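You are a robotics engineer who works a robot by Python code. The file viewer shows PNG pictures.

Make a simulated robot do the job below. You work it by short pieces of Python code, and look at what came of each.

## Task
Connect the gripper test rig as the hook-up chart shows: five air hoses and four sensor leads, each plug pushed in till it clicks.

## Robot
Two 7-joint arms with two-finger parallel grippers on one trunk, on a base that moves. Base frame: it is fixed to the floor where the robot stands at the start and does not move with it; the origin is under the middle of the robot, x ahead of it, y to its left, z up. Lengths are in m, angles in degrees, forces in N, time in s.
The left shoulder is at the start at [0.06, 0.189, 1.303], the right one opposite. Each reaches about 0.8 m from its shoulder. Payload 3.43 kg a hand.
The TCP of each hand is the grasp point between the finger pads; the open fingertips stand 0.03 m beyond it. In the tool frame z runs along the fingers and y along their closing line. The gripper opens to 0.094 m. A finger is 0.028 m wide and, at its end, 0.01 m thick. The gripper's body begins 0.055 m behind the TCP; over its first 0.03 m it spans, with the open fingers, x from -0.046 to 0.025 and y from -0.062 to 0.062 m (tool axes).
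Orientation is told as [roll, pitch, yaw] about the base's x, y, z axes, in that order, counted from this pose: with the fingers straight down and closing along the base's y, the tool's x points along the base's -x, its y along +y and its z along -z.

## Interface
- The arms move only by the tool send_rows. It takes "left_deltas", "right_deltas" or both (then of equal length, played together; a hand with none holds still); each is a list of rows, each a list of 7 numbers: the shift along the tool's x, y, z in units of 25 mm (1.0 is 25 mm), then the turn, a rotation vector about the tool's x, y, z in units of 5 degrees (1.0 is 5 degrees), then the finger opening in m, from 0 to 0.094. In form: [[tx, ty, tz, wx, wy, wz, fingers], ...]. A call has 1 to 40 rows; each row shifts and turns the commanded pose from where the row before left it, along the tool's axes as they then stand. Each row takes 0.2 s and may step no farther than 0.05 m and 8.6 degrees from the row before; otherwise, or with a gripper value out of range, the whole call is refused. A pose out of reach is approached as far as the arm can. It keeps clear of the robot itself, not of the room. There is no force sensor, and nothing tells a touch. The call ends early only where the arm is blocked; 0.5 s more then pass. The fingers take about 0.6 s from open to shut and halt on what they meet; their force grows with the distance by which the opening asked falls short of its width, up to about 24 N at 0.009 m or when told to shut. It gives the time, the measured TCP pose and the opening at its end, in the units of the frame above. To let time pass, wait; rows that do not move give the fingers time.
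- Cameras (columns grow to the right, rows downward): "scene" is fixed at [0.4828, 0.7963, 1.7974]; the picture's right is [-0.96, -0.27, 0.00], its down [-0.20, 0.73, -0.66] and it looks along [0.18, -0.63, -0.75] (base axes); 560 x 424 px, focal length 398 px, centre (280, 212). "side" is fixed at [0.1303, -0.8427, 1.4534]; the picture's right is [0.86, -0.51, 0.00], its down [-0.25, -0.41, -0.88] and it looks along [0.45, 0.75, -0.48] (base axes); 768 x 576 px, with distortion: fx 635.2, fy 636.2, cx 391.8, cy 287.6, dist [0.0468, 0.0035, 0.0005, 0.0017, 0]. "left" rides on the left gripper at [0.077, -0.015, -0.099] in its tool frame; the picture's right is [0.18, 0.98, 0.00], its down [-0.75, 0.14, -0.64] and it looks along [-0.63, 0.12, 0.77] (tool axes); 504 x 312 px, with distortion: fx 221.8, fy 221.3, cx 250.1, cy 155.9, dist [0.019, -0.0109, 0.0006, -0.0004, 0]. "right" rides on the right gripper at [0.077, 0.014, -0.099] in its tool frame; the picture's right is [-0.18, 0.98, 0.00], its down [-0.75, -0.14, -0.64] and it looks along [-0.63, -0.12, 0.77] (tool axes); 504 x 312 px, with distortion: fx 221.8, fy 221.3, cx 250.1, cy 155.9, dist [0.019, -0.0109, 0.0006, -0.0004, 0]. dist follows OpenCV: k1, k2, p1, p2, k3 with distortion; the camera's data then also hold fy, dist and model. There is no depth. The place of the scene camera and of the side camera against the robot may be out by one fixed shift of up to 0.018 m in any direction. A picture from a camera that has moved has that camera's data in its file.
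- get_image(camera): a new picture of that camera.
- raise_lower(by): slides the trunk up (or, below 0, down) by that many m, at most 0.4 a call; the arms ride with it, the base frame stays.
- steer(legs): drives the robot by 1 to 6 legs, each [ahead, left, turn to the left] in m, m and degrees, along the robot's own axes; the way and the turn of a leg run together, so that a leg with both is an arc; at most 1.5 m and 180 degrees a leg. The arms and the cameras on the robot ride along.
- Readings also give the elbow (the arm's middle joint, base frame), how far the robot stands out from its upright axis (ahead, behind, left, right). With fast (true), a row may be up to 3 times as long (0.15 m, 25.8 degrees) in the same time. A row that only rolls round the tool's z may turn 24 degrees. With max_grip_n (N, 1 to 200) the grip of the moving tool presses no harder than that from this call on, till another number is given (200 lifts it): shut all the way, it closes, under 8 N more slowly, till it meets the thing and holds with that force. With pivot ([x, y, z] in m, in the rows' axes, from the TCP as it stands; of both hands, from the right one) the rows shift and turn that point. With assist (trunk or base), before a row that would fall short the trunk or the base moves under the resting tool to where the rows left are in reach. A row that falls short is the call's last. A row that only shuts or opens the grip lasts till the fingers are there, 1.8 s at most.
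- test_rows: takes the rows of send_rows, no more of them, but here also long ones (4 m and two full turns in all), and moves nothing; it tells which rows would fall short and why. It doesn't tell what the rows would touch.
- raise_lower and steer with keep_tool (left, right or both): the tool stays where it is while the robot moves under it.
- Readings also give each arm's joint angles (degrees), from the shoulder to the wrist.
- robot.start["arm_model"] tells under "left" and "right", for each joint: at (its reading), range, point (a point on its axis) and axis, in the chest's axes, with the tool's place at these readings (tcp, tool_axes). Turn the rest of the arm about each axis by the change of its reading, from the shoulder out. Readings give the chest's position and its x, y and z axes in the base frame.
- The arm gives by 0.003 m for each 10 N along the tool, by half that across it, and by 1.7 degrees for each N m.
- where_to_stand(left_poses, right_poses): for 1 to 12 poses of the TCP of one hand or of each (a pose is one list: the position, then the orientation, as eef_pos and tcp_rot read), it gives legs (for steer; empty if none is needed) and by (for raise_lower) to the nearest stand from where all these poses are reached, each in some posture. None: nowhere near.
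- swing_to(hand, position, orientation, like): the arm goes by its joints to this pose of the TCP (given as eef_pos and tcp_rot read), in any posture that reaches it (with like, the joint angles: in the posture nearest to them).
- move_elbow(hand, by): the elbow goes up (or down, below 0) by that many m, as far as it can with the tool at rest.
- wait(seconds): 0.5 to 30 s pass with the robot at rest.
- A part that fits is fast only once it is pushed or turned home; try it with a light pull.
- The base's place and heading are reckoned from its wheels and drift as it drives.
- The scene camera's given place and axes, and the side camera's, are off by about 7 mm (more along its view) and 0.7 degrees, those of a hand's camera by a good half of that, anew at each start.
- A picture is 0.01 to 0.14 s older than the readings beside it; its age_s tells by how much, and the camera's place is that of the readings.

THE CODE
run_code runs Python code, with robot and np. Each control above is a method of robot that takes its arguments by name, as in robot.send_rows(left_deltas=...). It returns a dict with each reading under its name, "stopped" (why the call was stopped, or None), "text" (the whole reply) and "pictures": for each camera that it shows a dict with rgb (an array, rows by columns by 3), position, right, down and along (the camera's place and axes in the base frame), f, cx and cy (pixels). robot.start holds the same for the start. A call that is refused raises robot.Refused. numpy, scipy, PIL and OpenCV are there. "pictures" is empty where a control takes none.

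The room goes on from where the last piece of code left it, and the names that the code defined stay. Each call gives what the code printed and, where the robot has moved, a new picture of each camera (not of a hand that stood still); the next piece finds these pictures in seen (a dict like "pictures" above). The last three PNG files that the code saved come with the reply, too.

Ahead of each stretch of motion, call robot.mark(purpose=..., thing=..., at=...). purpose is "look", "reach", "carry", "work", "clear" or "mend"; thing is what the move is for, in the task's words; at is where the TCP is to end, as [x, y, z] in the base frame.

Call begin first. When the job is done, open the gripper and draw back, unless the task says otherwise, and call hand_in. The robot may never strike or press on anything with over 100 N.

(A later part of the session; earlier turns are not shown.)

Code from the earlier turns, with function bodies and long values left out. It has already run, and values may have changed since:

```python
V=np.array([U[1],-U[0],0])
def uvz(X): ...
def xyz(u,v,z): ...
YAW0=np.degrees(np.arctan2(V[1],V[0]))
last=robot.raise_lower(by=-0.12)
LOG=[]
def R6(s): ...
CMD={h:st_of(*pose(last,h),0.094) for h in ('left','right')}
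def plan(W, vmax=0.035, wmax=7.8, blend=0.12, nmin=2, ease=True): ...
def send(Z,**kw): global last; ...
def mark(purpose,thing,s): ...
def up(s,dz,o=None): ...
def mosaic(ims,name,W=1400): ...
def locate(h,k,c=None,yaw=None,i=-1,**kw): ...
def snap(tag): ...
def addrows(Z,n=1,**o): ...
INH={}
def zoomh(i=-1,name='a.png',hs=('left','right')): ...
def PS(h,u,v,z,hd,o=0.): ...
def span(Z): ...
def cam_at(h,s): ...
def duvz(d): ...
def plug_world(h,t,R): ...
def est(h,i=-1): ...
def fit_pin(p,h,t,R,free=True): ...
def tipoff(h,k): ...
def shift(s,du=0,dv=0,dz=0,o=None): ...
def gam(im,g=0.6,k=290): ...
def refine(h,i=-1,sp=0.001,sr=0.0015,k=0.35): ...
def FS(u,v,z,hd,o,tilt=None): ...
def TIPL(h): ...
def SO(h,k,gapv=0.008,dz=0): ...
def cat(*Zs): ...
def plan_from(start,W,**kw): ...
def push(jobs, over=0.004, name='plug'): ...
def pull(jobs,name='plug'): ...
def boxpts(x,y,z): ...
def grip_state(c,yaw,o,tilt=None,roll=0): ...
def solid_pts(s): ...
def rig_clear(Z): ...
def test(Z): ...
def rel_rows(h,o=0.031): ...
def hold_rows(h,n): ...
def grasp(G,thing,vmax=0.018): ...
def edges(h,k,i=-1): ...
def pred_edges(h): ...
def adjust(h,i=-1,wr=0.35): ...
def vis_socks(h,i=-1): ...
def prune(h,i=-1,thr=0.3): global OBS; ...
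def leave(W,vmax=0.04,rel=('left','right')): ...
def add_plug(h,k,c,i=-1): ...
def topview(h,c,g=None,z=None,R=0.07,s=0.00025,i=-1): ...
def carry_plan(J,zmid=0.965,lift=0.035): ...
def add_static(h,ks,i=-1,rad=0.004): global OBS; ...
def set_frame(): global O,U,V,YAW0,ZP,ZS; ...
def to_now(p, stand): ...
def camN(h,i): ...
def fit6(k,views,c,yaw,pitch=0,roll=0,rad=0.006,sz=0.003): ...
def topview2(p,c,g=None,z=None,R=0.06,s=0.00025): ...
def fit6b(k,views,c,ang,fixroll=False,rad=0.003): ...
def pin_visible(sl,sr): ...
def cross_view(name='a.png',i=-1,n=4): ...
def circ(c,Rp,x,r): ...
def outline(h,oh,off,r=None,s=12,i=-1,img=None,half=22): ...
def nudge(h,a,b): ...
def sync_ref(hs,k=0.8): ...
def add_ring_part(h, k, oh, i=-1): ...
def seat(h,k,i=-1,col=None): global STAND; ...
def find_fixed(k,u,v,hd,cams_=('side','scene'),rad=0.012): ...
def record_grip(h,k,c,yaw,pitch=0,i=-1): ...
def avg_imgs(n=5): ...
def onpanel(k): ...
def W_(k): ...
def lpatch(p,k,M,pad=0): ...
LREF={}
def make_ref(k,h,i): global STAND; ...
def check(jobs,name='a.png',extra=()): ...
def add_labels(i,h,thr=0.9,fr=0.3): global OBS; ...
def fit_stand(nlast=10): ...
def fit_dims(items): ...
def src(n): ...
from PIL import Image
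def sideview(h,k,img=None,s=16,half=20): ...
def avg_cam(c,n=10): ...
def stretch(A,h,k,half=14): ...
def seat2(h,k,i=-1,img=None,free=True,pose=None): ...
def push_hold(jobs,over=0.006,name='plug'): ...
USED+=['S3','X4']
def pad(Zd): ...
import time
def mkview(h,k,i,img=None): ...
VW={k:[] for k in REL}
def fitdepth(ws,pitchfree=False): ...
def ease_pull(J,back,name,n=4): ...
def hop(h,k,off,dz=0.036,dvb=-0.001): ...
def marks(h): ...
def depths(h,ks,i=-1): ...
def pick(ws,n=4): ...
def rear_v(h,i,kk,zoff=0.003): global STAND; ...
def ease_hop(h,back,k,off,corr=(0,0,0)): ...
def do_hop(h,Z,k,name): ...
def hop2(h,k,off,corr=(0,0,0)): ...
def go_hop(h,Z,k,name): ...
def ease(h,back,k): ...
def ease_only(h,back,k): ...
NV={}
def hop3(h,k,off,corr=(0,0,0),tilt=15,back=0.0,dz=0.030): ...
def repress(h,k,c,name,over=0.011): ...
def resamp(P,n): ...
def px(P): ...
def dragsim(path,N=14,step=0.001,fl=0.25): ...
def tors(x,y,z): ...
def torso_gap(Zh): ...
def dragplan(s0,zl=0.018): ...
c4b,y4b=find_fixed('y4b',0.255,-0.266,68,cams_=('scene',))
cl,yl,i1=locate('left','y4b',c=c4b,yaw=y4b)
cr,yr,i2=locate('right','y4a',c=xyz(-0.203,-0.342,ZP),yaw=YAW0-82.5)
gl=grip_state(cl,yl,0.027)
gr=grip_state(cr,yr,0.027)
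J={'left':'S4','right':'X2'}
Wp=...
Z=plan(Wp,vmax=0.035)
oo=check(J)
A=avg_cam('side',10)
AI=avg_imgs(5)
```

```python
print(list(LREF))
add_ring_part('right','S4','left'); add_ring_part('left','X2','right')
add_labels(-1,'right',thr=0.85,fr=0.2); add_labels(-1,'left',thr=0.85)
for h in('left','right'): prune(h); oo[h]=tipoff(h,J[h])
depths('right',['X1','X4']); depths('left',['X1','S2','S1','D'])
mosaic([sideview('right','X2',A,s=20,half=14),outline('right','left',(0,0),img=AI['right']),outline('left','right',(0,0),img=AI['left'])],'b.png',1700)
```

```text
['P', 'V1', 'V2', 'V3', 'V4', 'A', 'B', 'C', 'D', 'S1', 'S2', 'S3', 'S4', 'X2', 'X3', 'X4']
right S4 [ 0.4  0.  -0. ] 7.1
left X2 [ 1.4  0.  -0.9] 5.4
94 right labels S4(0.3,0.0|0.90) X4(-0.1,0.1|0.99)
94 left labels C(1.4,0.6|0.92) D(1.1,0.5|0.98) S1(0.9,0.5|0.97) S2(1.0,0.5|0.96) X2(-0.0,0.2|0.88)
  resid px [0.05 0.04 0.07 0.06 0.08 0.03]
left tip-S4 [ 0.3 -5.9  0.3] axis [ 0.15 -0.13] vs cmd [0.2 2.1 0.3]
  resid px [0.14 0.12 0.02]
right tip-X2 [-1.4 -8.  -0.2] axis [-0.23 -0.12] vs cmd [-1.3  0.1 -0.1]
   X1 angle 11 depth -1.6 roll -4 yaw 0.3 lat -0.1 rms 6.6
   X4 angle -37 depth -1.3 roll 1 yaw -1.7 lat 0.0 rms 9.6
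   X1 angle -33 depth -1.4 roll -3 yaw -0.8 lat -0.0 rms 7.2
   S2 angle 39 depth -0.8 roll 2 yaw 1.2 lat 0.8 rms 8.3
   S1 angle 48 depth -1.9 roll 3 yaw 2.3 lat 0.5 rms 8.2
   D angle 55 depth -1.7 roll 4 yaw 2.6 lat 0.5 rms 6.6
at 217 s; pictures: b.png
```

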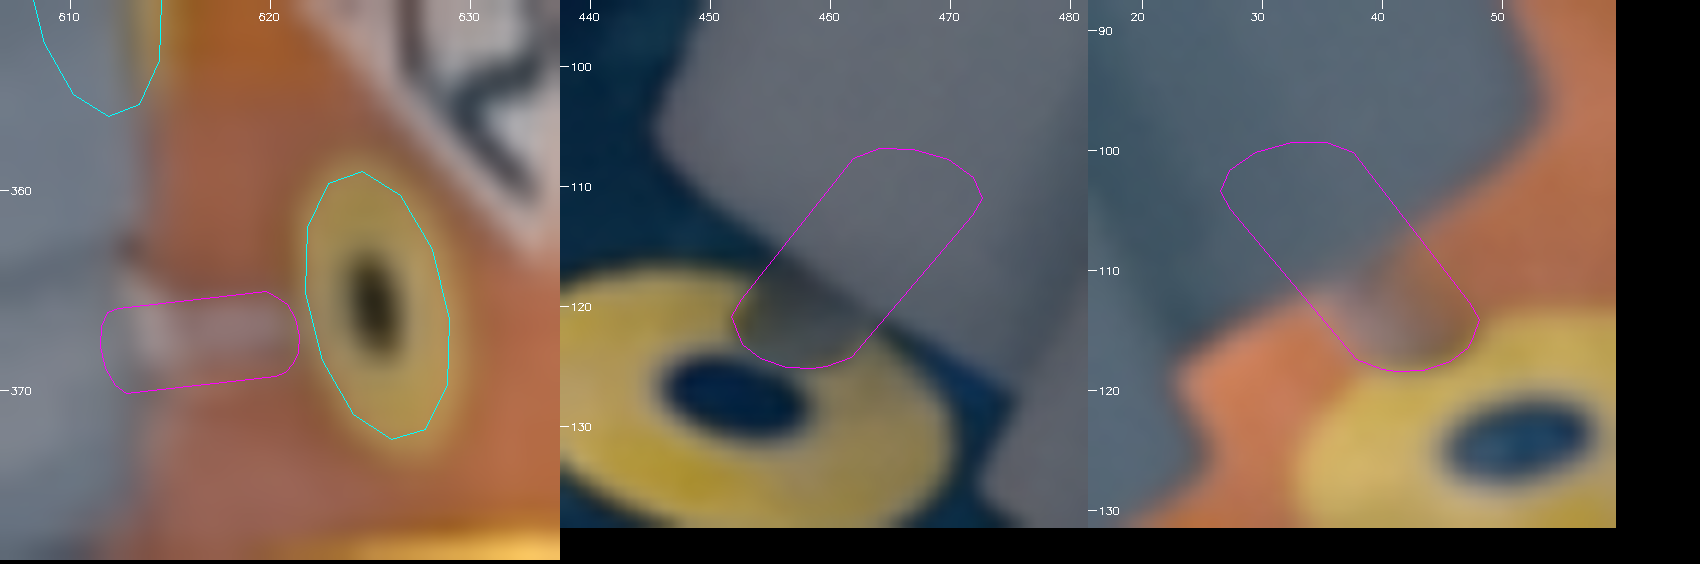

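```python
def push_firm(jobs,over,name):
    Z={}
    for h,(k,o) in jobs.items():
        s0=shift(CMD[h],-o[0],-o[1],-o[2]); lp=0.012; a=o[1]
        ds=[min(a*0.6,-0.003),-0.0012,0.003,0.008,lp+0.001,lp+0.006,lp+over[h],lp+over[h]]
        Z[h]=np.array([shift(s0,0,d) for d in ds])
    h=list(jobs)[0]; mark('work',name+' into '+' and '.join(j[0] for j in jobs.values()),shift(Z[h][-1],0,-over[h])); send(Z); snap('pressing '+' '.join(j[0] for j in jobs.values()))
push_firm({h:(J[h],oo[h]) for h in J},{'left':0.0105,'right':0.009},'sensor lead plugs')
def check2(J):
    o=check(J)
    for h in J: add_labels(-1,h,thr=0.85,fr=0.2); prune(h); o[h]=tipoff(h,J[h])
    return o
oo=check2(J); print(LOG[-2]['r']['chest axes'][2],LOG[-1]['r']['chest axes'][2])
```

```text
left uvz [-0.1591 -0.0272  0.9302] err mm [ 1.2 -8.5  0.8] deg [ 0.14 -1.16  0.3 ] open 0.013 q [-28.5, 74.7, 7.9, 33.2, -8.4, 52.5, 33.0]
right uvz [-0.3008 -0.0274  0.93  ] err mm [-2.5 -8.9  0.4] deg [-0.16 -0.98  0.2 ] open 0.0128 q [3.9, 55.9, 13.7, 66.2, 1.9, 30.5, -5.1]
95 left 
95 left labels D(3.1,-1.1|0.98) S1(2.6,-1.0|0.97) S2(2.5,-0.9|0.97) X2(1.3,-0.5|0.63)
  resid px [0.03 0.07 0.06]
left tip-S4 [ 0.1 10.8 -0.2] axis [ 0.16 -1.06] vs cmd [ 0.2 -9.1  0.8]
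  slip px [-0.36  3.02]
95 right 
95 right labels S4(-0.8,0.4|0.67) X4(-2.6,0.2|0.99)
right tip-X2 [ 0.3 10.8  0.4] axis [-0.39 -1.01] vs cmd [-0.8 -9.7  0.8]
  slip px [-0.17 -1.06]
95 left labels D(3.1,-1.1|0.98) S1(2.6,-1.0|0.97) S2(2.5,-0.9|0.97) X2(1.3,-0.5|0.63)
  resid px [0.03 0.07 0.06]
left tip-S4 [ 0.1 10.8 -0.2] axis [ 0.16 -1.06] vs cmd [ 0.2 -9.1  0.8]
95 right labels S4(-0.8,0.4|0.67) X4(-2.6,0.2|0.99)
right tip-X2 [ 0.3 10.8  0.4] axis [-0.39 -1.01] vs cmd [-0.8 -9.7  0.8]
[0.0022, -0.0017, 1.0] [-0.0036, 0.0001, 1.0]
at 219 s; pictures: scene, right, left, side, a.png
```

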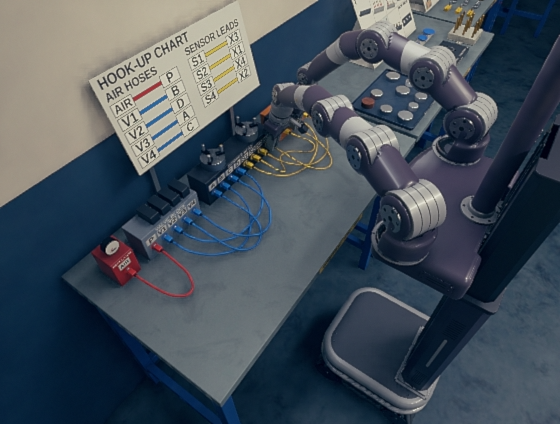

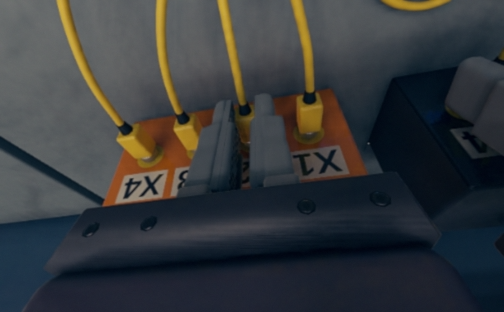

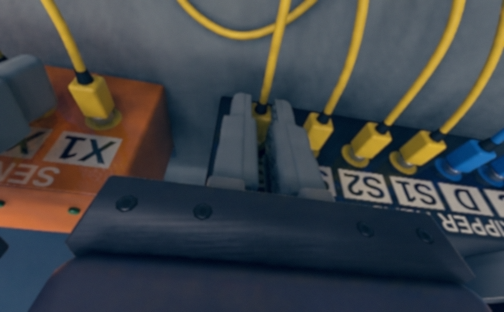

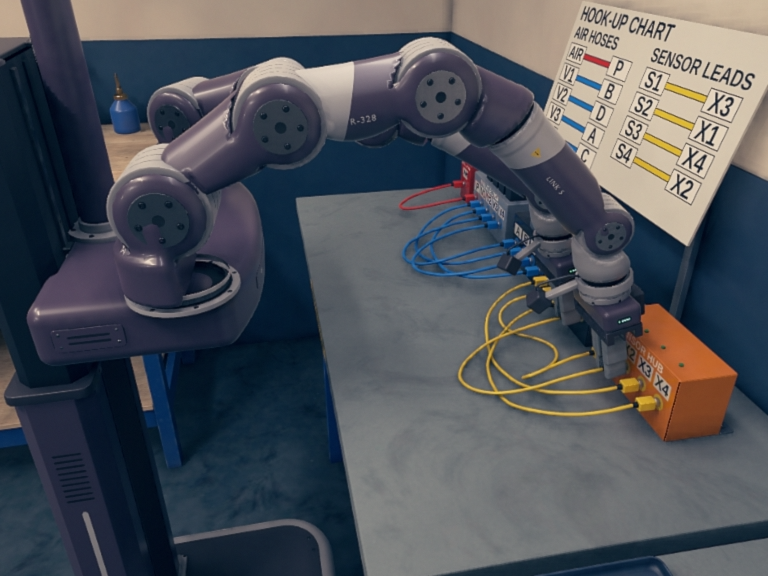

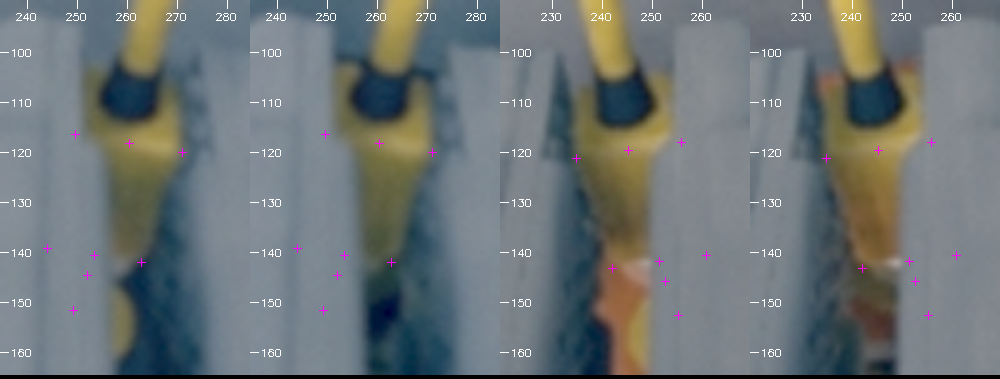

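```python
print([round(rear_v(h,len(LOG)-1,'y3a')[0],1) for h in('left','right')])
depths('right',['X1','X4']); depths('left',['X1','S2','S1'])
ease_pull(J,{'left':0.0095,'right':0.0095},'sensor lead plug',n=3)
oo=check2(J); print([round(rear_v(h,len(LOG)-1,'y3a')[0],1) for h in('left','right')])
```

```text
[np.float64(-36.5), np.float64(-36.5)]
   X1 angle 12 depth -1.6 roll -2 yaw 0.1 lat 0.1 rms 8.7
   X4 angle -42 depth -1.3 roll 1 yaw -1.4 lat 0.1 rms 9.7
   X1 angle -38 depth -1.5 roll -1 yaw -0.9 lat -0.4 rms 8.4
   S2 angle 44 depth -1.0 roll 2 yaw 0.9 lat 0.6 rms 7.7
   S1 angle 53 depth -1.9 roll 4 yaw 2.3 lat 0.4 rms 8.4
left uvz [-0.1589 -0.0276  0.9298] err mm [1.4 0.6 0.4] deg [ 0.24 -0.36  0.1 ] open 0.013 q [-28.8, 70.6, 11.0, 36.8, -9.3, 48.9, 34.2]
right uvz [-0.3007 -0.0277  0.9295] err mm [-2.4  0.2 -0.1] deg [-0.36 -0.18  0.1 ] open 0.0128 q [4.0, 53.8, 15.0, 68.7, 2.0, 27.8, -5.2]
left uvz [-0.16   -0.0298  0.9287] err mm [ 0.3  4.3 -0.7] deg [0.14 0.14 0.1 ] open 0.0135 q [-29.2, 67.8, 13.3, 39.5, -10.4, 46.4, 35.5]
right uvz [-0.2999 -0.0296  0.9298] err mm [-1.5  4.4  0.2] deg [-0.06  0.42  0.  ] open 0.0138 q [4.0, 52.0, 16.1, 70.7, 2.2, 25.6, -5.7]
96 left 
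96 left labels D(-0.9,0.1|0.98) S1(-0.7,0.1|0.98) S2(-0.2,0.2|0.96) X2(1.6,0.1|0.72)
  resid px [0.02 0.06 0.05]
left tip-S4 [ 0.3  9.3 -1.7] axis [0.12 0.17] vs cmd [ 0.4  4.3 -1.5]
  slip px [2.02 4.64]
96 right 
96 right labels S4(-0.0,0.0|0.76) X4(-0.8,0.1|0.99)
right tip-X2 [0.5 9.1 0.2] axis [-0.17  0.43] vs cmd [-0.8  3.5 -0.3]
  slip px [2.19 0.47]
96 left labels D(-0.9,0.1|0.98) S1(-0.7,0.1|0.98) S2(-0.2,0.2|0.96) X2(1.6,0.1|0.72)
  resid px [0.02 0.06 0.05]
left tip-S4 [ 0.3  9.3 -1.7] axis [0.12 0.17] vs cmd [ 0.4  4.3 -1.5]
96 right labels S4(-0.0,0.0|0.76) X4(-0.8,0.1|0.99)
right tip-X2 [0.5 9.1 0.2] axis [-0.17  0.43] vs cmd [-0.8  3.5 -0.3]
[np.float64(-38.5), np.float64(-37.7)]
at 220 s; pictures: scene, side, a.png
```

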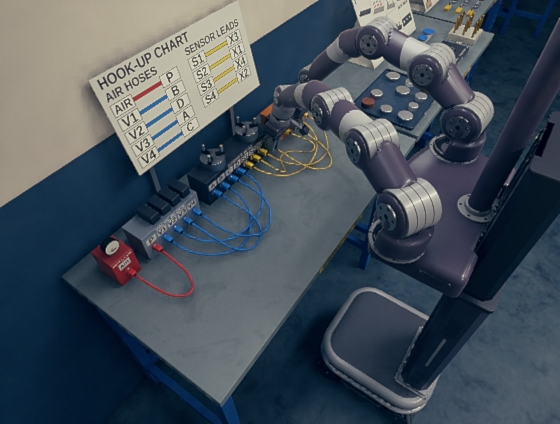

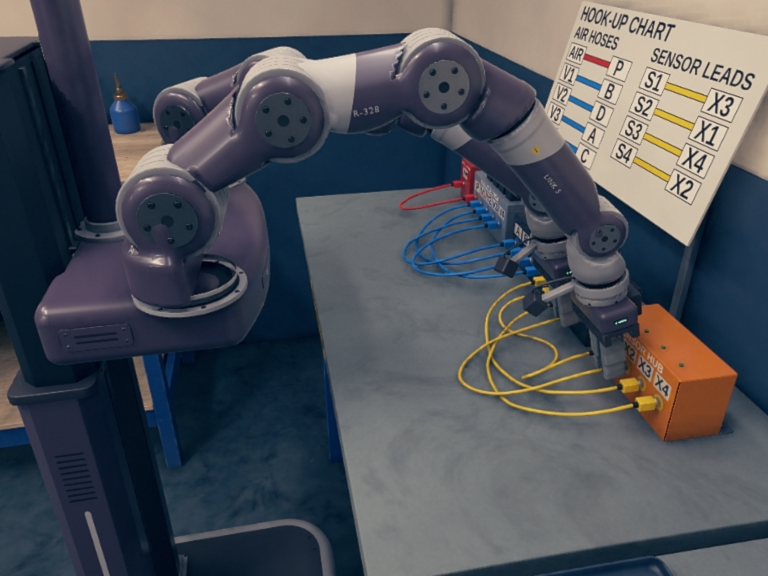

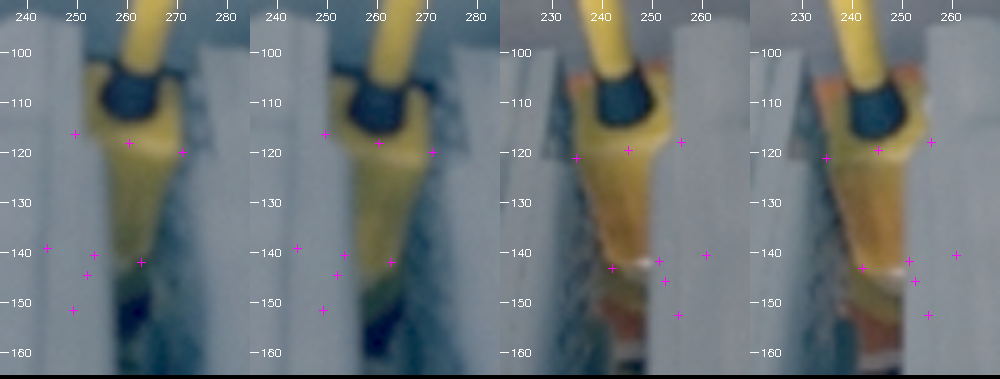

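```python
USED+=['S4','X2']
Z={h:np.array([shift(CMD[h],o=0.029)]) for h in J}; mark('clear','sensor lead plugs in S4 and X2',up(CMD['left'],0.03)); send(Z,max_grip_n=200); snap('open S4 X2')
for h in J:
    marks(h); add_labels(-1,h,thr=0.85,fr=0.2); prune(h)
depths('left',['S4','X1','S2','S1']); depths('right',['X2','X1','X4'])
```

```text
left uvz [-0.1603 -0.0326  0.9297] err mm [-0.   1.6  0.3] deg [0.04 0.14 0.1 ] open 0.0291 q [-29.3, 67.7, 13.4, 39.6, -10.4, 46.3, 35.6]
right uvz [-0.2997 -0.0318  0.9294] err mm [-1.3  2.2 -0.2] deg [-0.16  0.02  0.2 ] open 0.0288 q [4.0, 52.2, 16.0, 70.6, 2.5, 26.3, -5.9]
97 left 
97 left labels D(0.7,-0.8|0.98) S1(0.5,-0.8|0.98) S2(0.7,-0.7|0.97) S4(0.4,-0.6|0.87) X2(0.7,-0.6|0.47)
  resid px [0.04 0.09 0.08]
97 left labels D(0.7,-0.8|0.98) S1(0.5,-0.8|0.98) S2(0.7,-0.7|0.97) S4(0.4,-0.6|0.87) X2(0.7,-0.6|0.47)
  resid px [0.03 0.09 0.08 0.02]
97 right 
97 right labels S4(-0.5,0.7|0.60) X2(0.0,0.6|0.89) X4(0.1,0.6|0.99)
97 right labels S4(-0.5,0.7|0.60) X2(0.0,0.6|0.89) X4(0.1,0.6|0.99)
   S4 angle 9 depth -2.3 roll -3 yaw -0.5 lat -0.4 rms 9.7
   X1 angle -36 depth -1.5 roll -4 yaw -0.9 lat 0.3 rms 8.8
   S2 angle 42 depth -0.9 roll 2 yaw 1.3 lat 0.8 rms 8.1
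   S1 angle 51 depth -1.8 roll 4 yaw 2.3 lat 0.4 rms 8.3
   X2 angle -9 depth -1.9 roll -3 yaw -0.6 lat 0.3 rms 10.1
   X4 angle -41 depth -1.3 roll 0 yaw -1.6 lat -0.0 rms 9.8
at 221 s; pictures: scene, right, left, side
```

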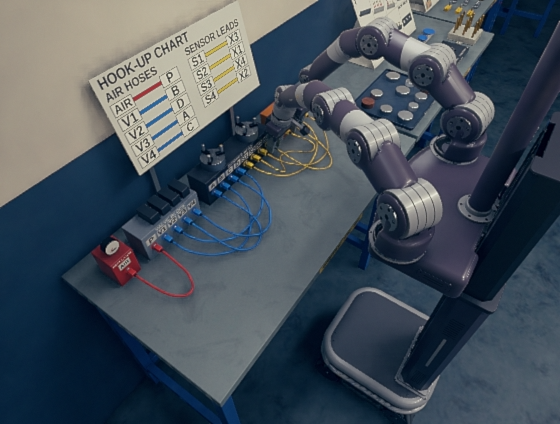

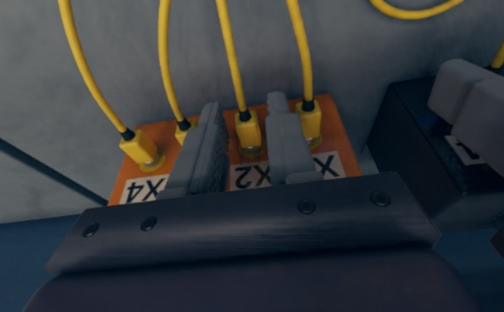

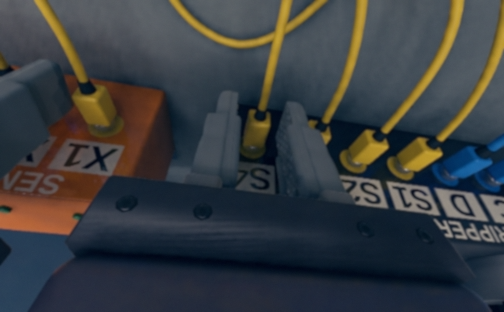

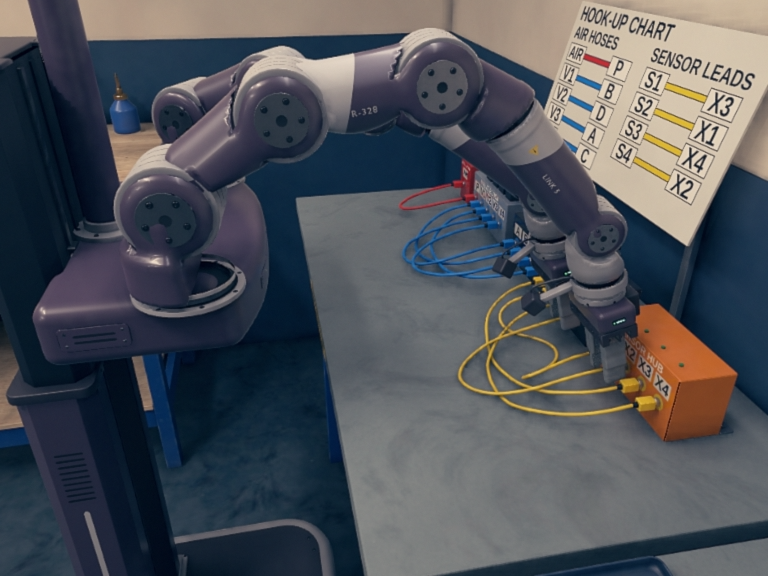

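```python
Zr,cX3=hop3('right','X3',-0.002,corr=(0.0008,-0.0005,0.0)); Zr={'right':Zr['right'][1:]}
test(Zr); print(np.array([uvz(s[:3]+R6(s)@[0.014,0,0.03]) for s in Zr['right']]).round(4))
cK=cX3
go_hop('right',Zr,'X3','sensor lead plug'); add_labels(-1,'right',thr=0.85,fr=0.2); marks('left')
cS4=W_('S4')-V*0.0185
for h,c in(('left',cS4),('right',cX3)):
    _,t,R=refine(h); print(h,(R.T@(c-t)*1000).round(1))
depths('right',['X3','X2','X1','X4'])
```

```text
rows 8 gap 0.017 rig/table {'right': (0.0088, 0.0402)} every row is in reach
[[-0.2984 -0.0438  0.915 ]
 [-0.3009 -0.0448  0.9219]
 [-0.3124 -0.0436  0.9278]
 [-0.3285 -0.0401  0.9286]
 [-0.3379 -0.0366  0.9172]
 [-0.3389 -0.036   0.9049]
 [-0.3389 -0.036   0.8992]
 [-0.3389 -0.036   0.8992]]
left uvz [-0.1604 -0.0329  0.93  ] err mm [-0.1  1.3  0.6] deg [0.04 0.14 0.1 ] open 0.0291 q [-29.3, 67.6, 13.5, 39.7, -10.4, 46.3, 35.6]
right uvz [-0.3389 -0.028   0.9295] err mm [ 0.   2.3 -2.3] deg [-0.16 -0.1   0.2 ] open 0.0288 q [8.6, 53.7, 15.2, 68.1, 4.8, 28.3, -12.3]
98 right 
98 right labels X3(-0.1,-0.1|0.94)
vs cmd [ 0.4  1.6 -2.2] plug in tool [-3.4 -1.2 27.6]
98 right labels X2(-0.6,-0.1|0.92) X3(-0.1,-0.1|0.94)
98 left 
98 left labels D(0.7,-0.9|0.98) S1(0.5,-0.8|0.98) S2(0.7,-0.7|0.97) S4(0.4,-0.7|0.88) X2(0.7,-0.6|0.92)
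  resid px [0.05 0.09 0.07 0.  ]
left [-7.8  0.4 27.2]
right [-4.6 -1.5 28.8]
   X3 angle -9 depth -2.3 roll -1 yaw 0.8 lat 0.7 rms 10.6
   X1 angle 30 depth -1.8 roll -0 yaw 0.8 lat 0.2 rms 8.3
at 223 s; pictures: scene, right, side
```

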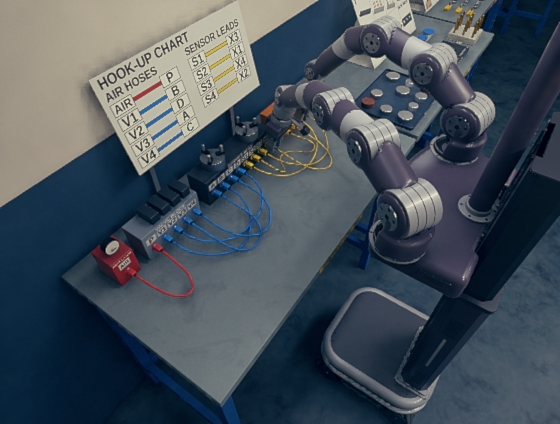

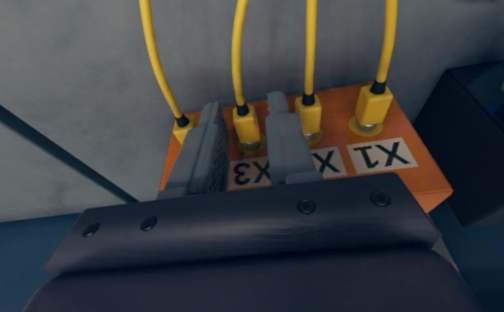

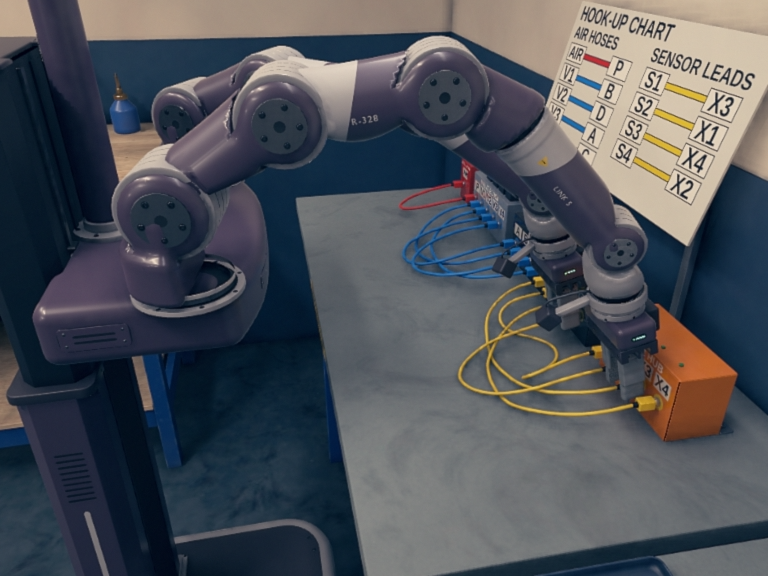

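```python
J={'left':'S4','right':'X3'}; CC={'left':cS4,'right':cX3}
Z={'left':np.array([shift(CMD['left'],0.0004,0.003,0.0006,0.024),shift(CMD['left'],0.0004,0.003,0.0006,0.0)]),'right':np.array([shift(CMD['right'],-0.0013,0,0.001,0.024),shift(CMD['right'],-0.0013,0,0.001,0.0)])}
mark('reach','sensor lead plugs in S4 and X3',Z['left'][-1]); send(Z,max_grip_n=200); snap('grip S4 X3')
o0={}
for h in J:
    marks(h); add_labels(-1,h,thr=0.85,fr=0.2); _,t,R=refine(h); g_=R.T@(CC[h]-t)
    INH[h]=dict(k='y3a',g=np.array([g_[0],0,g_[2]]),ang=float(CMD[h][4]),i=len(LOG)-1); INH[h]['e']=edges(h,'y3a'); print((g_*1000).round(1)); o0[h]=tipoff(h,J[h])
assert all(0.011<last[h+'_opening']<0.015 for h in J)
Z={h:np.array([shift(CMD[h],0,d) for d in(0.003,0.008,0.012,0.012)]) for h in J}; test(Z)
mark('work','sensor lead plugs pressed home in S4 and X3',CMD['left']); send(Z); snap('pressing S4 X3')
oo=check2(J); print({h:round((oo[h][1]-o0[h][1])*1000,1) for h in J},LOG[-2]['r']['chest axes'][2],LOG[-1]['r']['chest axes'][2])
```

```text
left uvz [-0.1596 -0.0325  0.9308] err mm [ 0.3 -1.4  0.8] deg [ 0.04 -0.26  0.2 ] open 0.013 q [-29.1, 68.5, 12.7, 38.8, -9.9, 47.3, 35.0]
right uvz [-0.3399 -0.0302  0.9318] err mm [ 0.3  0.  -1. ] deg [-0.06 -0.3   0.3 ] open 0.0131 q [8.7, 53.6, 15.2, 68.2, 5.0, 28.5, -12.6]
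99 left 
99 left labels D(-0.3,-0.5|0.98) S1(-0.4,-0.4|0.98) S2(-0.2,-0.3|0.96) X2(0.0,-0.0|0.93)
  resid px [0.04 0.06 0.06 0.  ]
99 left labels D(-0.3,-0.5|0.98) S1(-0.4,-0.4|0.98) S2(-0.2,-0.3|0.96) X2(0.0,-0.0|0.93)
[-6.2 -0.  27.5]
left tip-S4 [ 0.1 10.3 -0.1] axis [ 0.07 -0.25] vs cmd [-0.2 -0.4 -1.3]
99 right 
99 right labels X2(-0.8,-0.4|0.91)
99 right labels X2(-0.8,-0.4|0.91)
[-4.6 -0.3 30. ]
right tip-X3 [ 0.2 10.6 -0.2] axis [-0.17 -0.32] vs cmd [ 0.8 -0.  -1.2]
rows 4 gap 0.056 rig/table {'left': (-0.0023, 0.0385), 'right': (-0.0032, 0.0412)} every row is in reach
left uvz [-0.1605 -0.031   0.9303] err mm [ -0.6 -11.9   0.3] deg [ 0.04 -1.46  0.4 ] open 0.013 q [-28.6, 74.1, 8.3, 33.8, -8.5, 52.4, 33.1]
right uvz [-0.3406 -0.0279  0.9316] err mm [-0.4 -9.7 -1.2] deg [ 0.04 -1.4   0.3 ] open 0.0131 q [8.6, 56.7, 13.4, 64.5, 4.2, 32.4, -11.8]
100 left 
100 left labels D(-0.0,-1.0|0.98) S1(-0.2,-0.9|0.98) S2(-0.1,-0.8|0.96) X2(0.3,-0.5|0.94)
  resid px [0.05 0.09 0.05 0.  ]
left tip-S4 [ 0.2 10.6 -0.2] axis [ 0.12 -1.31] vs cmd [ -0.2 -11.6  -0.6]
  slip px [ 0.01 -0.37]
100 right 
100 right labels X2(0.8,0.9|0.91)
right tip-X3 [ 0.5 12.1 -1.2] axis [-0.09 -1.48] vs cmd [  0.9 -10.   -1.3]
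  slip px [ 0.01 -0.1 ]
100 left labels D(-0.0,-1.0|0.98) S1(-0.2,-0.9|0.98) S2(-0.1,-0.8|0.96) X2(0.3,-0.5|0.94)
  resid px [0.05 0.09 0.05 0.  ]
left tip-S4 [ 0.2 10.6 -0.2] axis [ 0.12 -1.31] vs cmd [ -0.2 -11.6  -0.6]
100 right labels X2(0.8,0.9|0.91)
right tip-X3 [ 0.5 12.1 -1.2] axis [-0.09 -1.48] vs cmd [  0.9 -10.   -1.3]
{'left': np.float64(0.3), 'right': np.float64(1.5)} [0.0021, -0.002, 1.0] [-0.0039, 0.0002, 1.0]
at 224 s; pictures: scene, right, left, side, a.png
```

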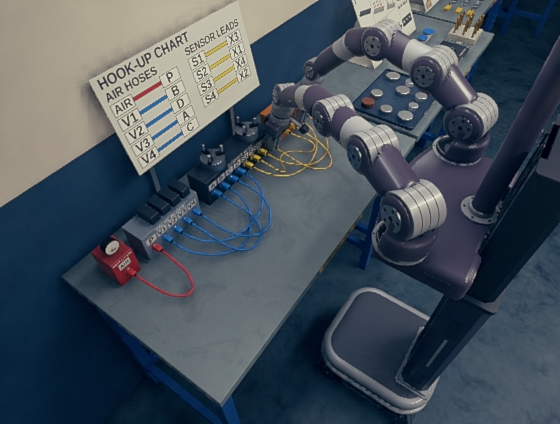

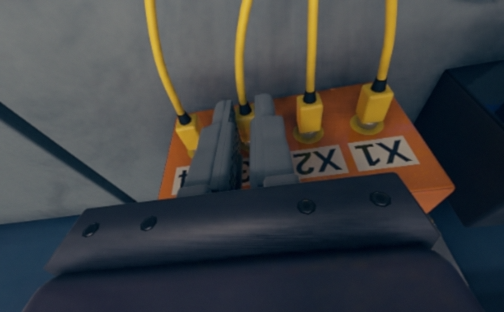

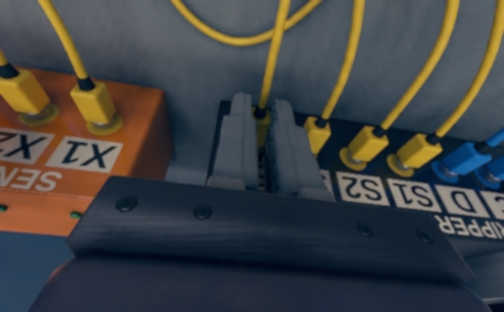

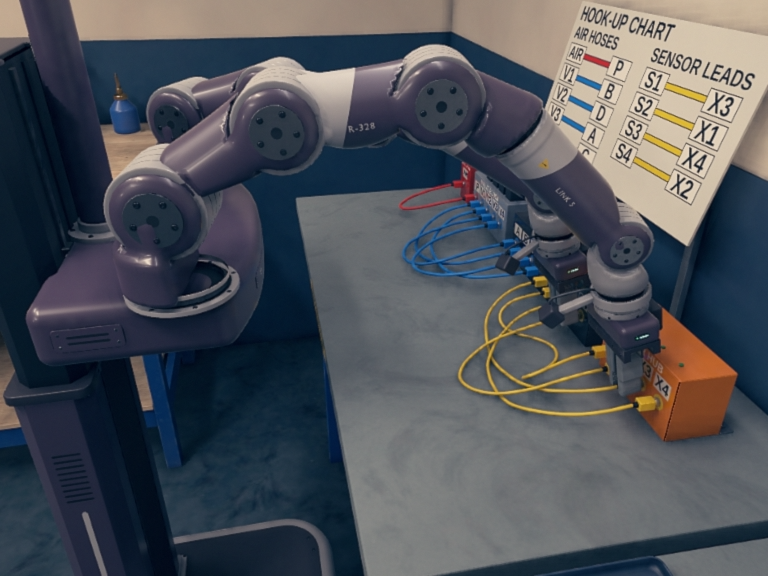

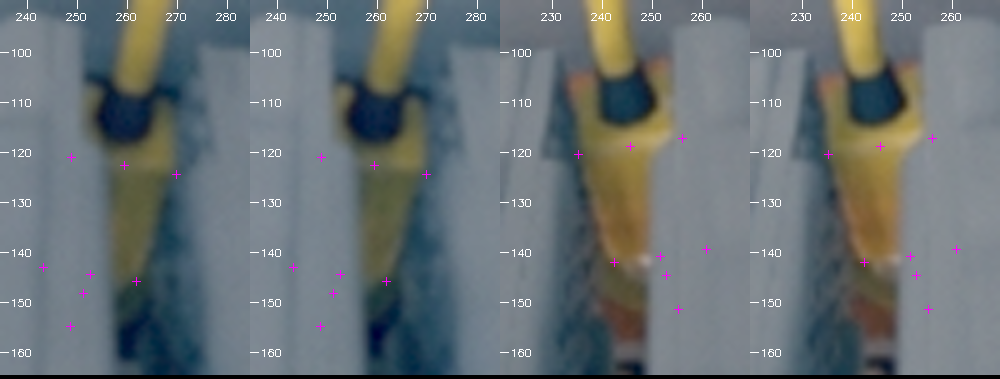

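```python
t0=time.time()
for k,lst in dict(X1=[('left',94),('left',99),('right',94),('right',99)],S2=[('left',94),('left',99)],X2=[('left',99),('right',99)],X4=[('right',94),('right',95)],S1=[('left',94),('left',99)]).items():
    NV[k]=[w for w in (mkview(h,k,i) for h,i in lst) if w]
for k,ws in [('X1',NV['X1']+VW['X1'][:1]),('S2',NV['S2']+VW['S2'][:2]),('X2',NV['X2']),('X4',NV['X4']),('S1',NV['S1'])]:
    ws=pick(ws); x,e=fitdepth(ws,True)
    print(k,[int(w['ang']) for w in ws],'depth %.2f roll %.0f yaw %.1f pitch %.1f lat %.1f dz %.1f rms %.1f'%(x[0]*1000-1.9,x[1],x[2],x[3],x[4]*1000,x[5]*1000,e))
print(time.time()-t0)
```

```text
X1 [-37, -33, 30, 40] depth -0.78 roll -1 yaw 0.0 pitch 1.8 lat -0.1 dz 0.2 rms 8.1
S2 [-11, -10, 39, 42] depth -0.88 roll 3 yaw -0.5 pitch 1.6 lat -0.2 dz 0.9 rms 8.9
X2 [12] depth -1.27 roll -2 yaw -0.3 pitch 1.0 lat 0.1 dz -0.0 rms 8.9
X4 [-42, -37] depth -0.37 roll 0 yaw -0.1 pitch 1.8 lat 0.0 dz 0.1 rms 9.5
S1 [48, 52] depth -1.33 roll 4 yaw 1.2 pitch 1.6 lat 0.5 dz 0.3 rms 7.6
15.20825982093811
at 224 s; pictures: none, as the robot has not moved
```

```python
Ze={h:np.array([shift(CMD[h],0,-0.0115)]) for h in J}
Zl,cK=hop3('left','C',-0.0027,corr=(-0.0005,-0.0005,0.0008),back=0.0115,dz=0.036)
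keep={h:CMD[h].copy() for h in J}; CMD['right']=Ze['right'][0].copy()
Zr=leave({'right':[FS(-0.365,-0.14,0.985,-4,0.06),FS(-0.39,-0.30,1.02,-10,0.085,tilt=8)]},vmax=0.035,rel=('right',)); CMD.update(keep)
Z=pad({'left':Zl['left'],'right':Zr['right']}); test(cat(Ze,Z)); print(len(Zl['left']),len(Zr['right']))
print(np.array([uvz(s[:3]+R6(s)@[0.014,0,0.03]) for s in Z['left']]).round(4))
```

```text
rows 15 gap 0.056 rig/table {'left': (0.0092, 0.0385), 'right': (0.0083, 0.0412)} every row is in reach
14 13
[[-0.1599 -0.0364  0.8974]
 [-0.1599 -0.0404  0.9154]
 [-0.1572 -0.0416  0.9266]
 [-0.139  -0.0421  0.9341]
 [-0.1133 -0.0418  0.9344]
 [-0.0877 -0.0414  0.9346]
 [-0.0621 -0.0411  0.9349]
 [-0.0365 -0.0407  0.9352]
 [-0.0109 -0.0403  0.9355]
 [ 0.0148 -0.04    0.9357]
 [ 0.0364 -0.0385  0.9277]
 [ 0.0394 -0.0367  0.9089]
 [ 0.0395 -0.0367  0.8999]
 [ 0.0395 -0.0367  0.8999]]
at 224 s; pictures: scene, side
```

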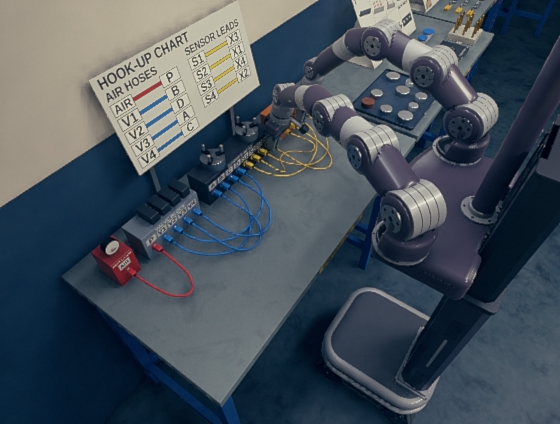

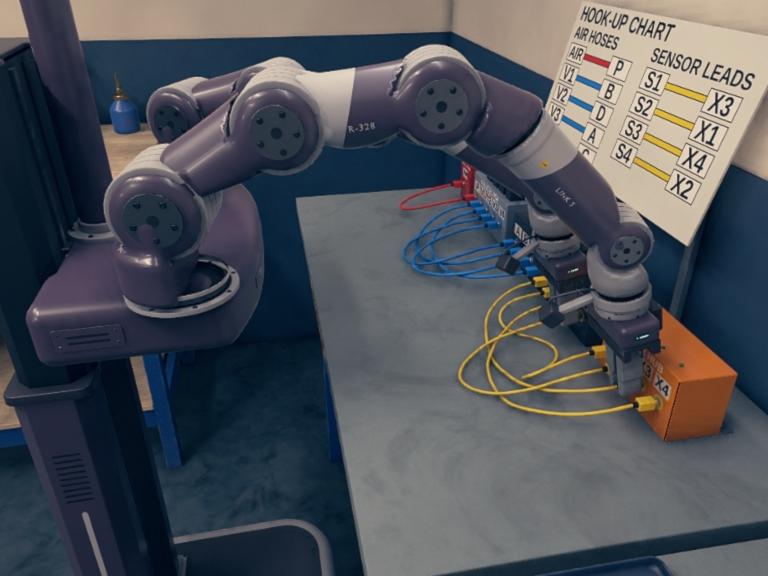

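```python
mark('clear','sensor lead plugs in S4 and X3',Z['right'][-1]); send(Ze)
go_hop('left',Z,'C','air hose plug')
depths('left',['C','B','A','D','S1','S2'])
repress('left','C',cK,'air hose plug')
depths('left',['B','A','D','S1'],-2)
```

```text
left uvz [-0.16  -0.033  0.93 ] err mm [-0.1 -2.4 -0. ] deg [ 0.14 -0.46  0.2 ] open 0.013 q [-29.1, 69.6, 11.9, 37.8, -9.7, 48.3, 34.8]
right uvz [-0.3387 -0.028   0.9309] err mm [ 1.5  1.7 -1.9] deg [ 0.04 -0.5   0.2 ] open 0.0131 q [8.8, 54.2, 15.0, 67.4, 4.9, 29.2, -12.7]
left uvz [ 0.0398 -0.0311  0.9336] err mm [ 0.4 -0.2  1.1] deg [ 0.14 -0.2   0.1 ] open 0.0279 q [-8.5, 48.9, 26.0, 60.0, -4.4, 30.5, 12.0]
right uvz [-0.3883 -0.3074  1.0491] err mm [ 0.5 -0.5  0.3] deg [-0.16 -0.4   0.1 ] open 0.0851 q [26.3, 0.2, 27.0, 123.0, 6.1, 22.4, -21.6]
101 left 
101 left labels V4(3.1,-0.4|0.95) A(2.6,0.0|0.97) C(1.9,0.4|0.77) D(1.5,0.4|0.99) S1(1.5,0.4|0.99) S2(1.7,0.6|0.99)
  resid px [0.08 0.21 0.09 0.12 0.1 ]
vs cmd [ 0.5  0.1 -0.2] plug in tool [-4.1 -0.  30.7]
   C angle 9 depth -2.0 roll -3 yaw 0.3 lat -0.0 rms 6.9
   A angle 42 depth -2.0 roll 4 yaw 0.8 lat 0.0 rms 7.1
   S1 angle -29 depth -2.0 roll -1 yaw -2.0 lat -0.3 rms 10.4
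   S2 angle -43 depth -1.0 roll -1 yaw -0.7 lat -0.3 rms 9.1
left uvz [ 0.0404 -0.0309  0.9338] err mm [0.9 0.1 2.2] deg [-0.06 -0.3   0.1 ] open 0.0131 q [-8.5, 49.0, 25.9, 59.9, -4.4, 30.7, 11.9]
right uvz [-0.3883 -0.3074  1.0491] err mm [ 0.5 -0.5  0.3] deg [-0.16 -0.3   0.1 ] open 0.0851 q [26.3, 0.2, 27.0, 123.0, 6.1, 22.4, -21.6]
102 left 
102 left labels V4(3.1,-0.5|0.96) A(2.6,0.0|0.95) D(1.6,0.3|0.98) S1(1.5,0.4|0.99) S2(1.7,0.5|0.99)
  resid px [0.12 0.23 0.13 0.11 0.12]
[-3.8 -0.5 30.7]
left tip-C [ 0.5  9.9 -0.1] axis [ 0.04 -0.24] vs cmd [0.9 0.5 0.9]
left uvz [ 0.0396 -0.0274  0.9342] err mm [ 0.2 -7.5  2.6] deg [ 0.14 -1.3   0.2 ] open 0.0131 q [-8.4, 51.5, 24.1, 57.3, -3.9, 33.7, 11.4]
right uvz [-0.3875 -0.3099  1.0493] err mm [ 1.3 -3.   0.5] deg [ 0.04 -0.    0.2 ] open 0.0851 q [26.2, 0.3, 27.0, 122.8, 6.0, 22.4, -21.5]
103 left 
103 left labels V4(0.9,-0.6|0.97) A(0.8,-0.2|0.96) D(-0.0,-0.0|0.98) S1(-0.1,0.0|0.99) S2(0.0,0.2|0.99)
  resid px [0.11 0.22 0.11 0.11 0.11]
left tip-C [ 0.3 11.1 -0.3] axis [ 0.09 -1.25] vs cmd [ 0.6 -8.8  1.4]
  slip px [-0.05  0.5 ]
went in by 1.2 mm (hand) chest [0.0014, -0.001, 1.0] [-0.0021, 0.0002, 1.0]
   A angle 42 depth -1.6 roll 3 yaw 0.1 lat -0.4 rms 8.0
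   D angle -11 depth -2.0 roll 3 yaw -0.4 lat -0.2 rms 8.6
   S1 angle -30 depth -2.0 roll -1 yaw -2.0 lat -0.3 rms 11.8
at 231 s; pictures: scene, right, left, side, a.png
```

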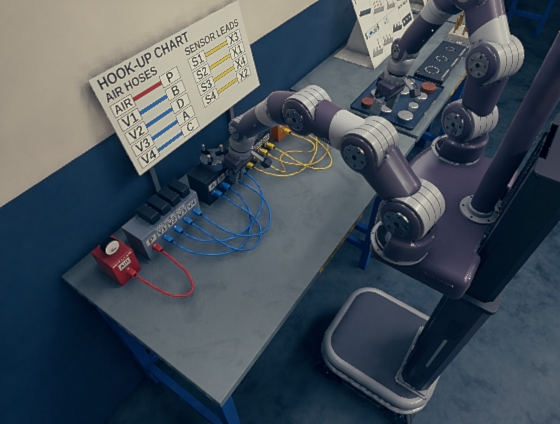

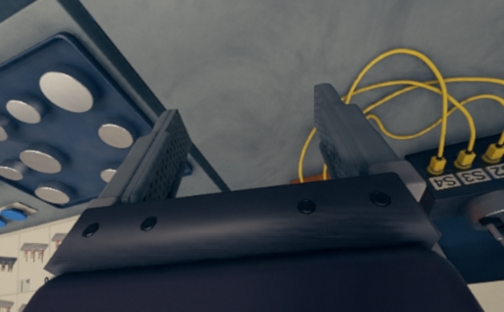

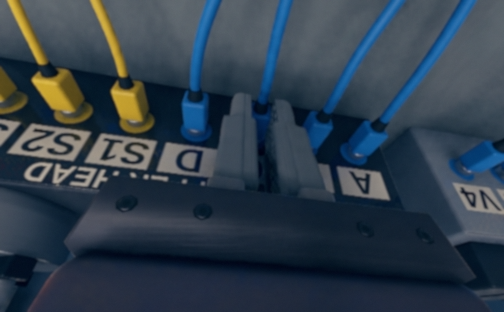

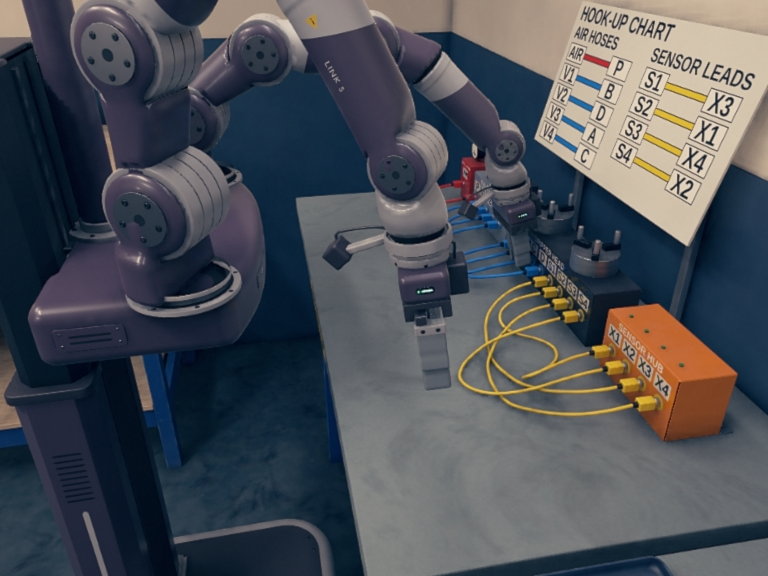

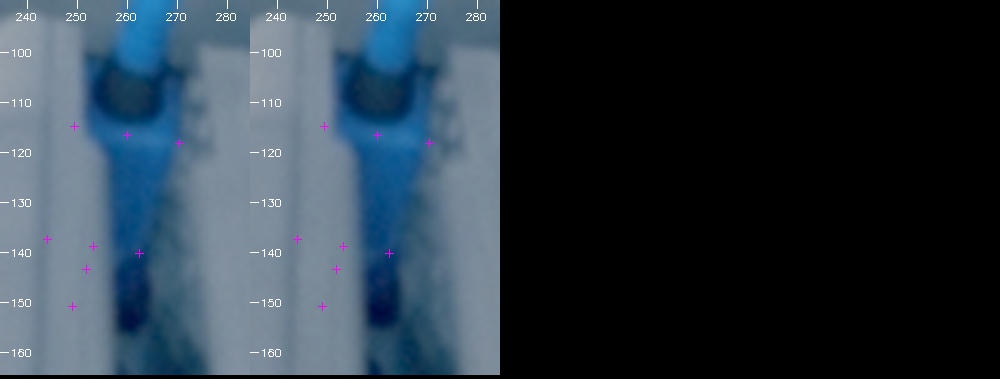

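```python
t0=time.time()
for k in('B','D','C'):
    print(k,[(w['i'],w['h'][0],int(w['ang'])) for w in VW[k]])
def sel(k,keys): return [w for w in VW[k] if (w['i'],w['h'][0]) in keys]
wD=[w for w in (mkview('left','D',i) for i in(102,103,94)) if w]
for k,ws in [('B',sel('B',[(35,'l'),(23,'r'),(55,'l')])),('B',sel('B',[(34,'l'),(25,'r'),(62,'l')])),('B',sel('B',[(24,'r'),(36,'r'),(53,'l')])),
             ('D',sel('D',[(28,'r'),(43,'l'),(46,'l')])),('D',sel('D',[(67,'l'),(44,'l')])+wD[:1]),('D',sel('D',[(29,'r'),(58,'l')])+wD[1:2]),
             ('C',sel('C',[(67,'l'),(53,'l'),(45,'l')])),('C',sel('C',[(68,'l'),(43,'l'),(62,'l')]))]:
    x,e=fitdepth(ws,True)
    print(k,[int(w['ang']) for w in ws],'depth %.2f roll %.0f yaw %.1f pitch %.1f lat %.1f dz %.1f rms %.1f'%(x[0]*1000-1.9,x[1],x[2],x[3],x[4]*1000,x[5]*1000,e))
print(time.time()-t0)
```

```text
B [(23, 'r', 26), (24, 'r', 31), (25, 'r', 30), (34, 'l', -43), (35, 'l', -43), (35, 'r', 10), (36, 'r', 13), (37, 'r', 12), (53, 'l', 48), (54, 'l', 52), (55, 'l', 51), (62, 'l', 52), (63, 'l', 52), (64, 'l', 53), (67, 'l', -11), (68, 'l', -11)]
D [(28, 'r', -36), (29, 'r', -47), (30, 'r', -52), (31, 'r', -51), (43, 'l', 31), (44, 'l', 38), (45, 'l', 43), (46, 'l', 42), (58, 'l', 48), (59, 'l', 53), (60, 'l', 53), (61, 'l', 52), (66, 'l', -44), (67, 'l', -43), (68, 'l', -44)]
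C [(41, 'l', 46), (43, 'l', 42), (44, 'l', 48), (45, 'l', 52), (46, 'l', 52), (53, 'l', 38), (54, 'l', 42), (55, 'l', 41), (58, 'l', 55), (62, 'l', 42), (63, 'l', 42), (64, 'l', 43), (66, 'l', -30), (67, 'l', -30), (68, 'l', -30)]
B [26, -43, 51] depth -1.22 roll 2 yaw -1.9 pitch 1.8 lat 0.2 dz 0.2 rms 6.2
B [30, -43, 52] depth -1.33 roll 3 yaw -1.7 pitch 1.6 lat 0.3 dz 0.1 rms 6.3
B [31, 13, 48] depth -1.14 roll 3 yaw -1.7 pitch 1.8 lat 0.3 dz 0.2 rms 7.1
D [-36, 31, 42] depth -1.14 roll 2 yaw 0.2 pitch 2.5 lat -0.0 dz 0.6 rms 6.6
D [38, -43, -11] depth -1.16 roll 1 yaw 0.4 pitch 2.7 lat -0.0 dz 0.7 rms 8.3
D [-47, 48, -11] depth -1.08 roll 2 yaw 0.1 pitch 2.6 lat -0.1 dz 0.6 rms 7.6
C [52, 38, -30] depth -2.19 roll 1 yaw 0.2 pitch 1.6 lat -0.1 dz 0.6 rms 8.0
C [42, 42, -30] depth -2.23 roll 1 yaw 0.3 pitch 1.7 lat -0.1 dz 0.5 rms 7.1
32.13534426689148
at 231 s; pictures: none, as the robot has not moved
```

```python
ease_only('left',0.009,'C')
Z=leave({'left':[FS(0.08,-0.14,0.985,4,0.06),FS(0.17,-0.30,1.02,10,0.085,tilt=8)]},vmax=0.035,rel=('left',)); test(Z); print(torso_gap(Z['left']).min())
mark('clear','air hose plug in C; hands clear of the rig',Z['left'][-1]); send(Z,max_grip_n=200); snap('final')
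A=avg_cam('side',10); S=avg_cam('scene',10)
Image.fromarray(gam(S)[110:320,70:350]).resize((1400,1050),Image.LANCZOS).save('a.png')
Image.fromarray(gam(A)[130:450,380:750]).resize((1295,1120),Image.LANCZOS).save('b.png')
for k in ['S1','S2','S3','S4','X1','X2','X3','X4']: seat2('side',k,-1,img=A,free=False)
```

```text
left uvz [ 0.0396 -0.0287  0.9346] err mm [0.1 0.2 3. ] deg [ 0.24 -0.4   0.3 ] open 0.0131 q [-8.5, 49.5, 25.5, 59.3, -4.4, 31.3, 12.0]
right uvz [-0.3893 -0.306   1.0482] err mm [-0.6  0.9 -0.6] deg [-0.16 -0.2   0.2 ] open 0.0851 q [26.2, 0.3, 27.0, 122.8, 6.0, 22.5, -21.4]
rows 13 gap 0.347 rig/table {'left': (0.0076, 0.0401)} every row is in reach
0.065
left uvz [ 0.1661 -0.3043  1.0497] err mm [-2.7  2.7  0.9] deg [ 0.14 -0.1   0.  ] open 0.0849 q [11.4, -10.5, 38.9, 120.1, 0.6, 23.5, -1.9]
right uvz [-0.388  -0.307   1.0482] err mm [ 0.8 -0.  -0.6] deg [-0.06 -0.1   0.2 ] open 0.0851 q [26.2, 0.3, 27.0, 122.8, 6.0, 22.5, -21.5]
-1 side S1 depth off -1.2 lat -0.0 roll 5 yaw 0.1 rms 11.1
-1 side S2 depth off -0.7 lat 0.4 roll 4 yaw 0.1 rms 12.4
-1 side S3 depth off -0.9 lat 0.1 roll 5 yaw 0.0 rms 10.9
-1 side S4 depth off -1.4 lat -0.0 roll 6 yaw 0.1 rms 10.4
-1 side X1 depth off -1.2 lat -0.1 roll 7 yaw 0.1 rms 12.7
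-1 side X2 depth off -1.2 lat -0.1 roll 5 yaw 0.1 rms 8.9
-1 side X3 depth off -1.2 lat -0.2 roll 5 yaw 0.1 rms 9.7
-1 side X4 depth off -0.9 lat 0.2 roll 3 yaw 0.0 rms 8.7
at 235 s; pictures: scene, left, side, a.png, b.png
```

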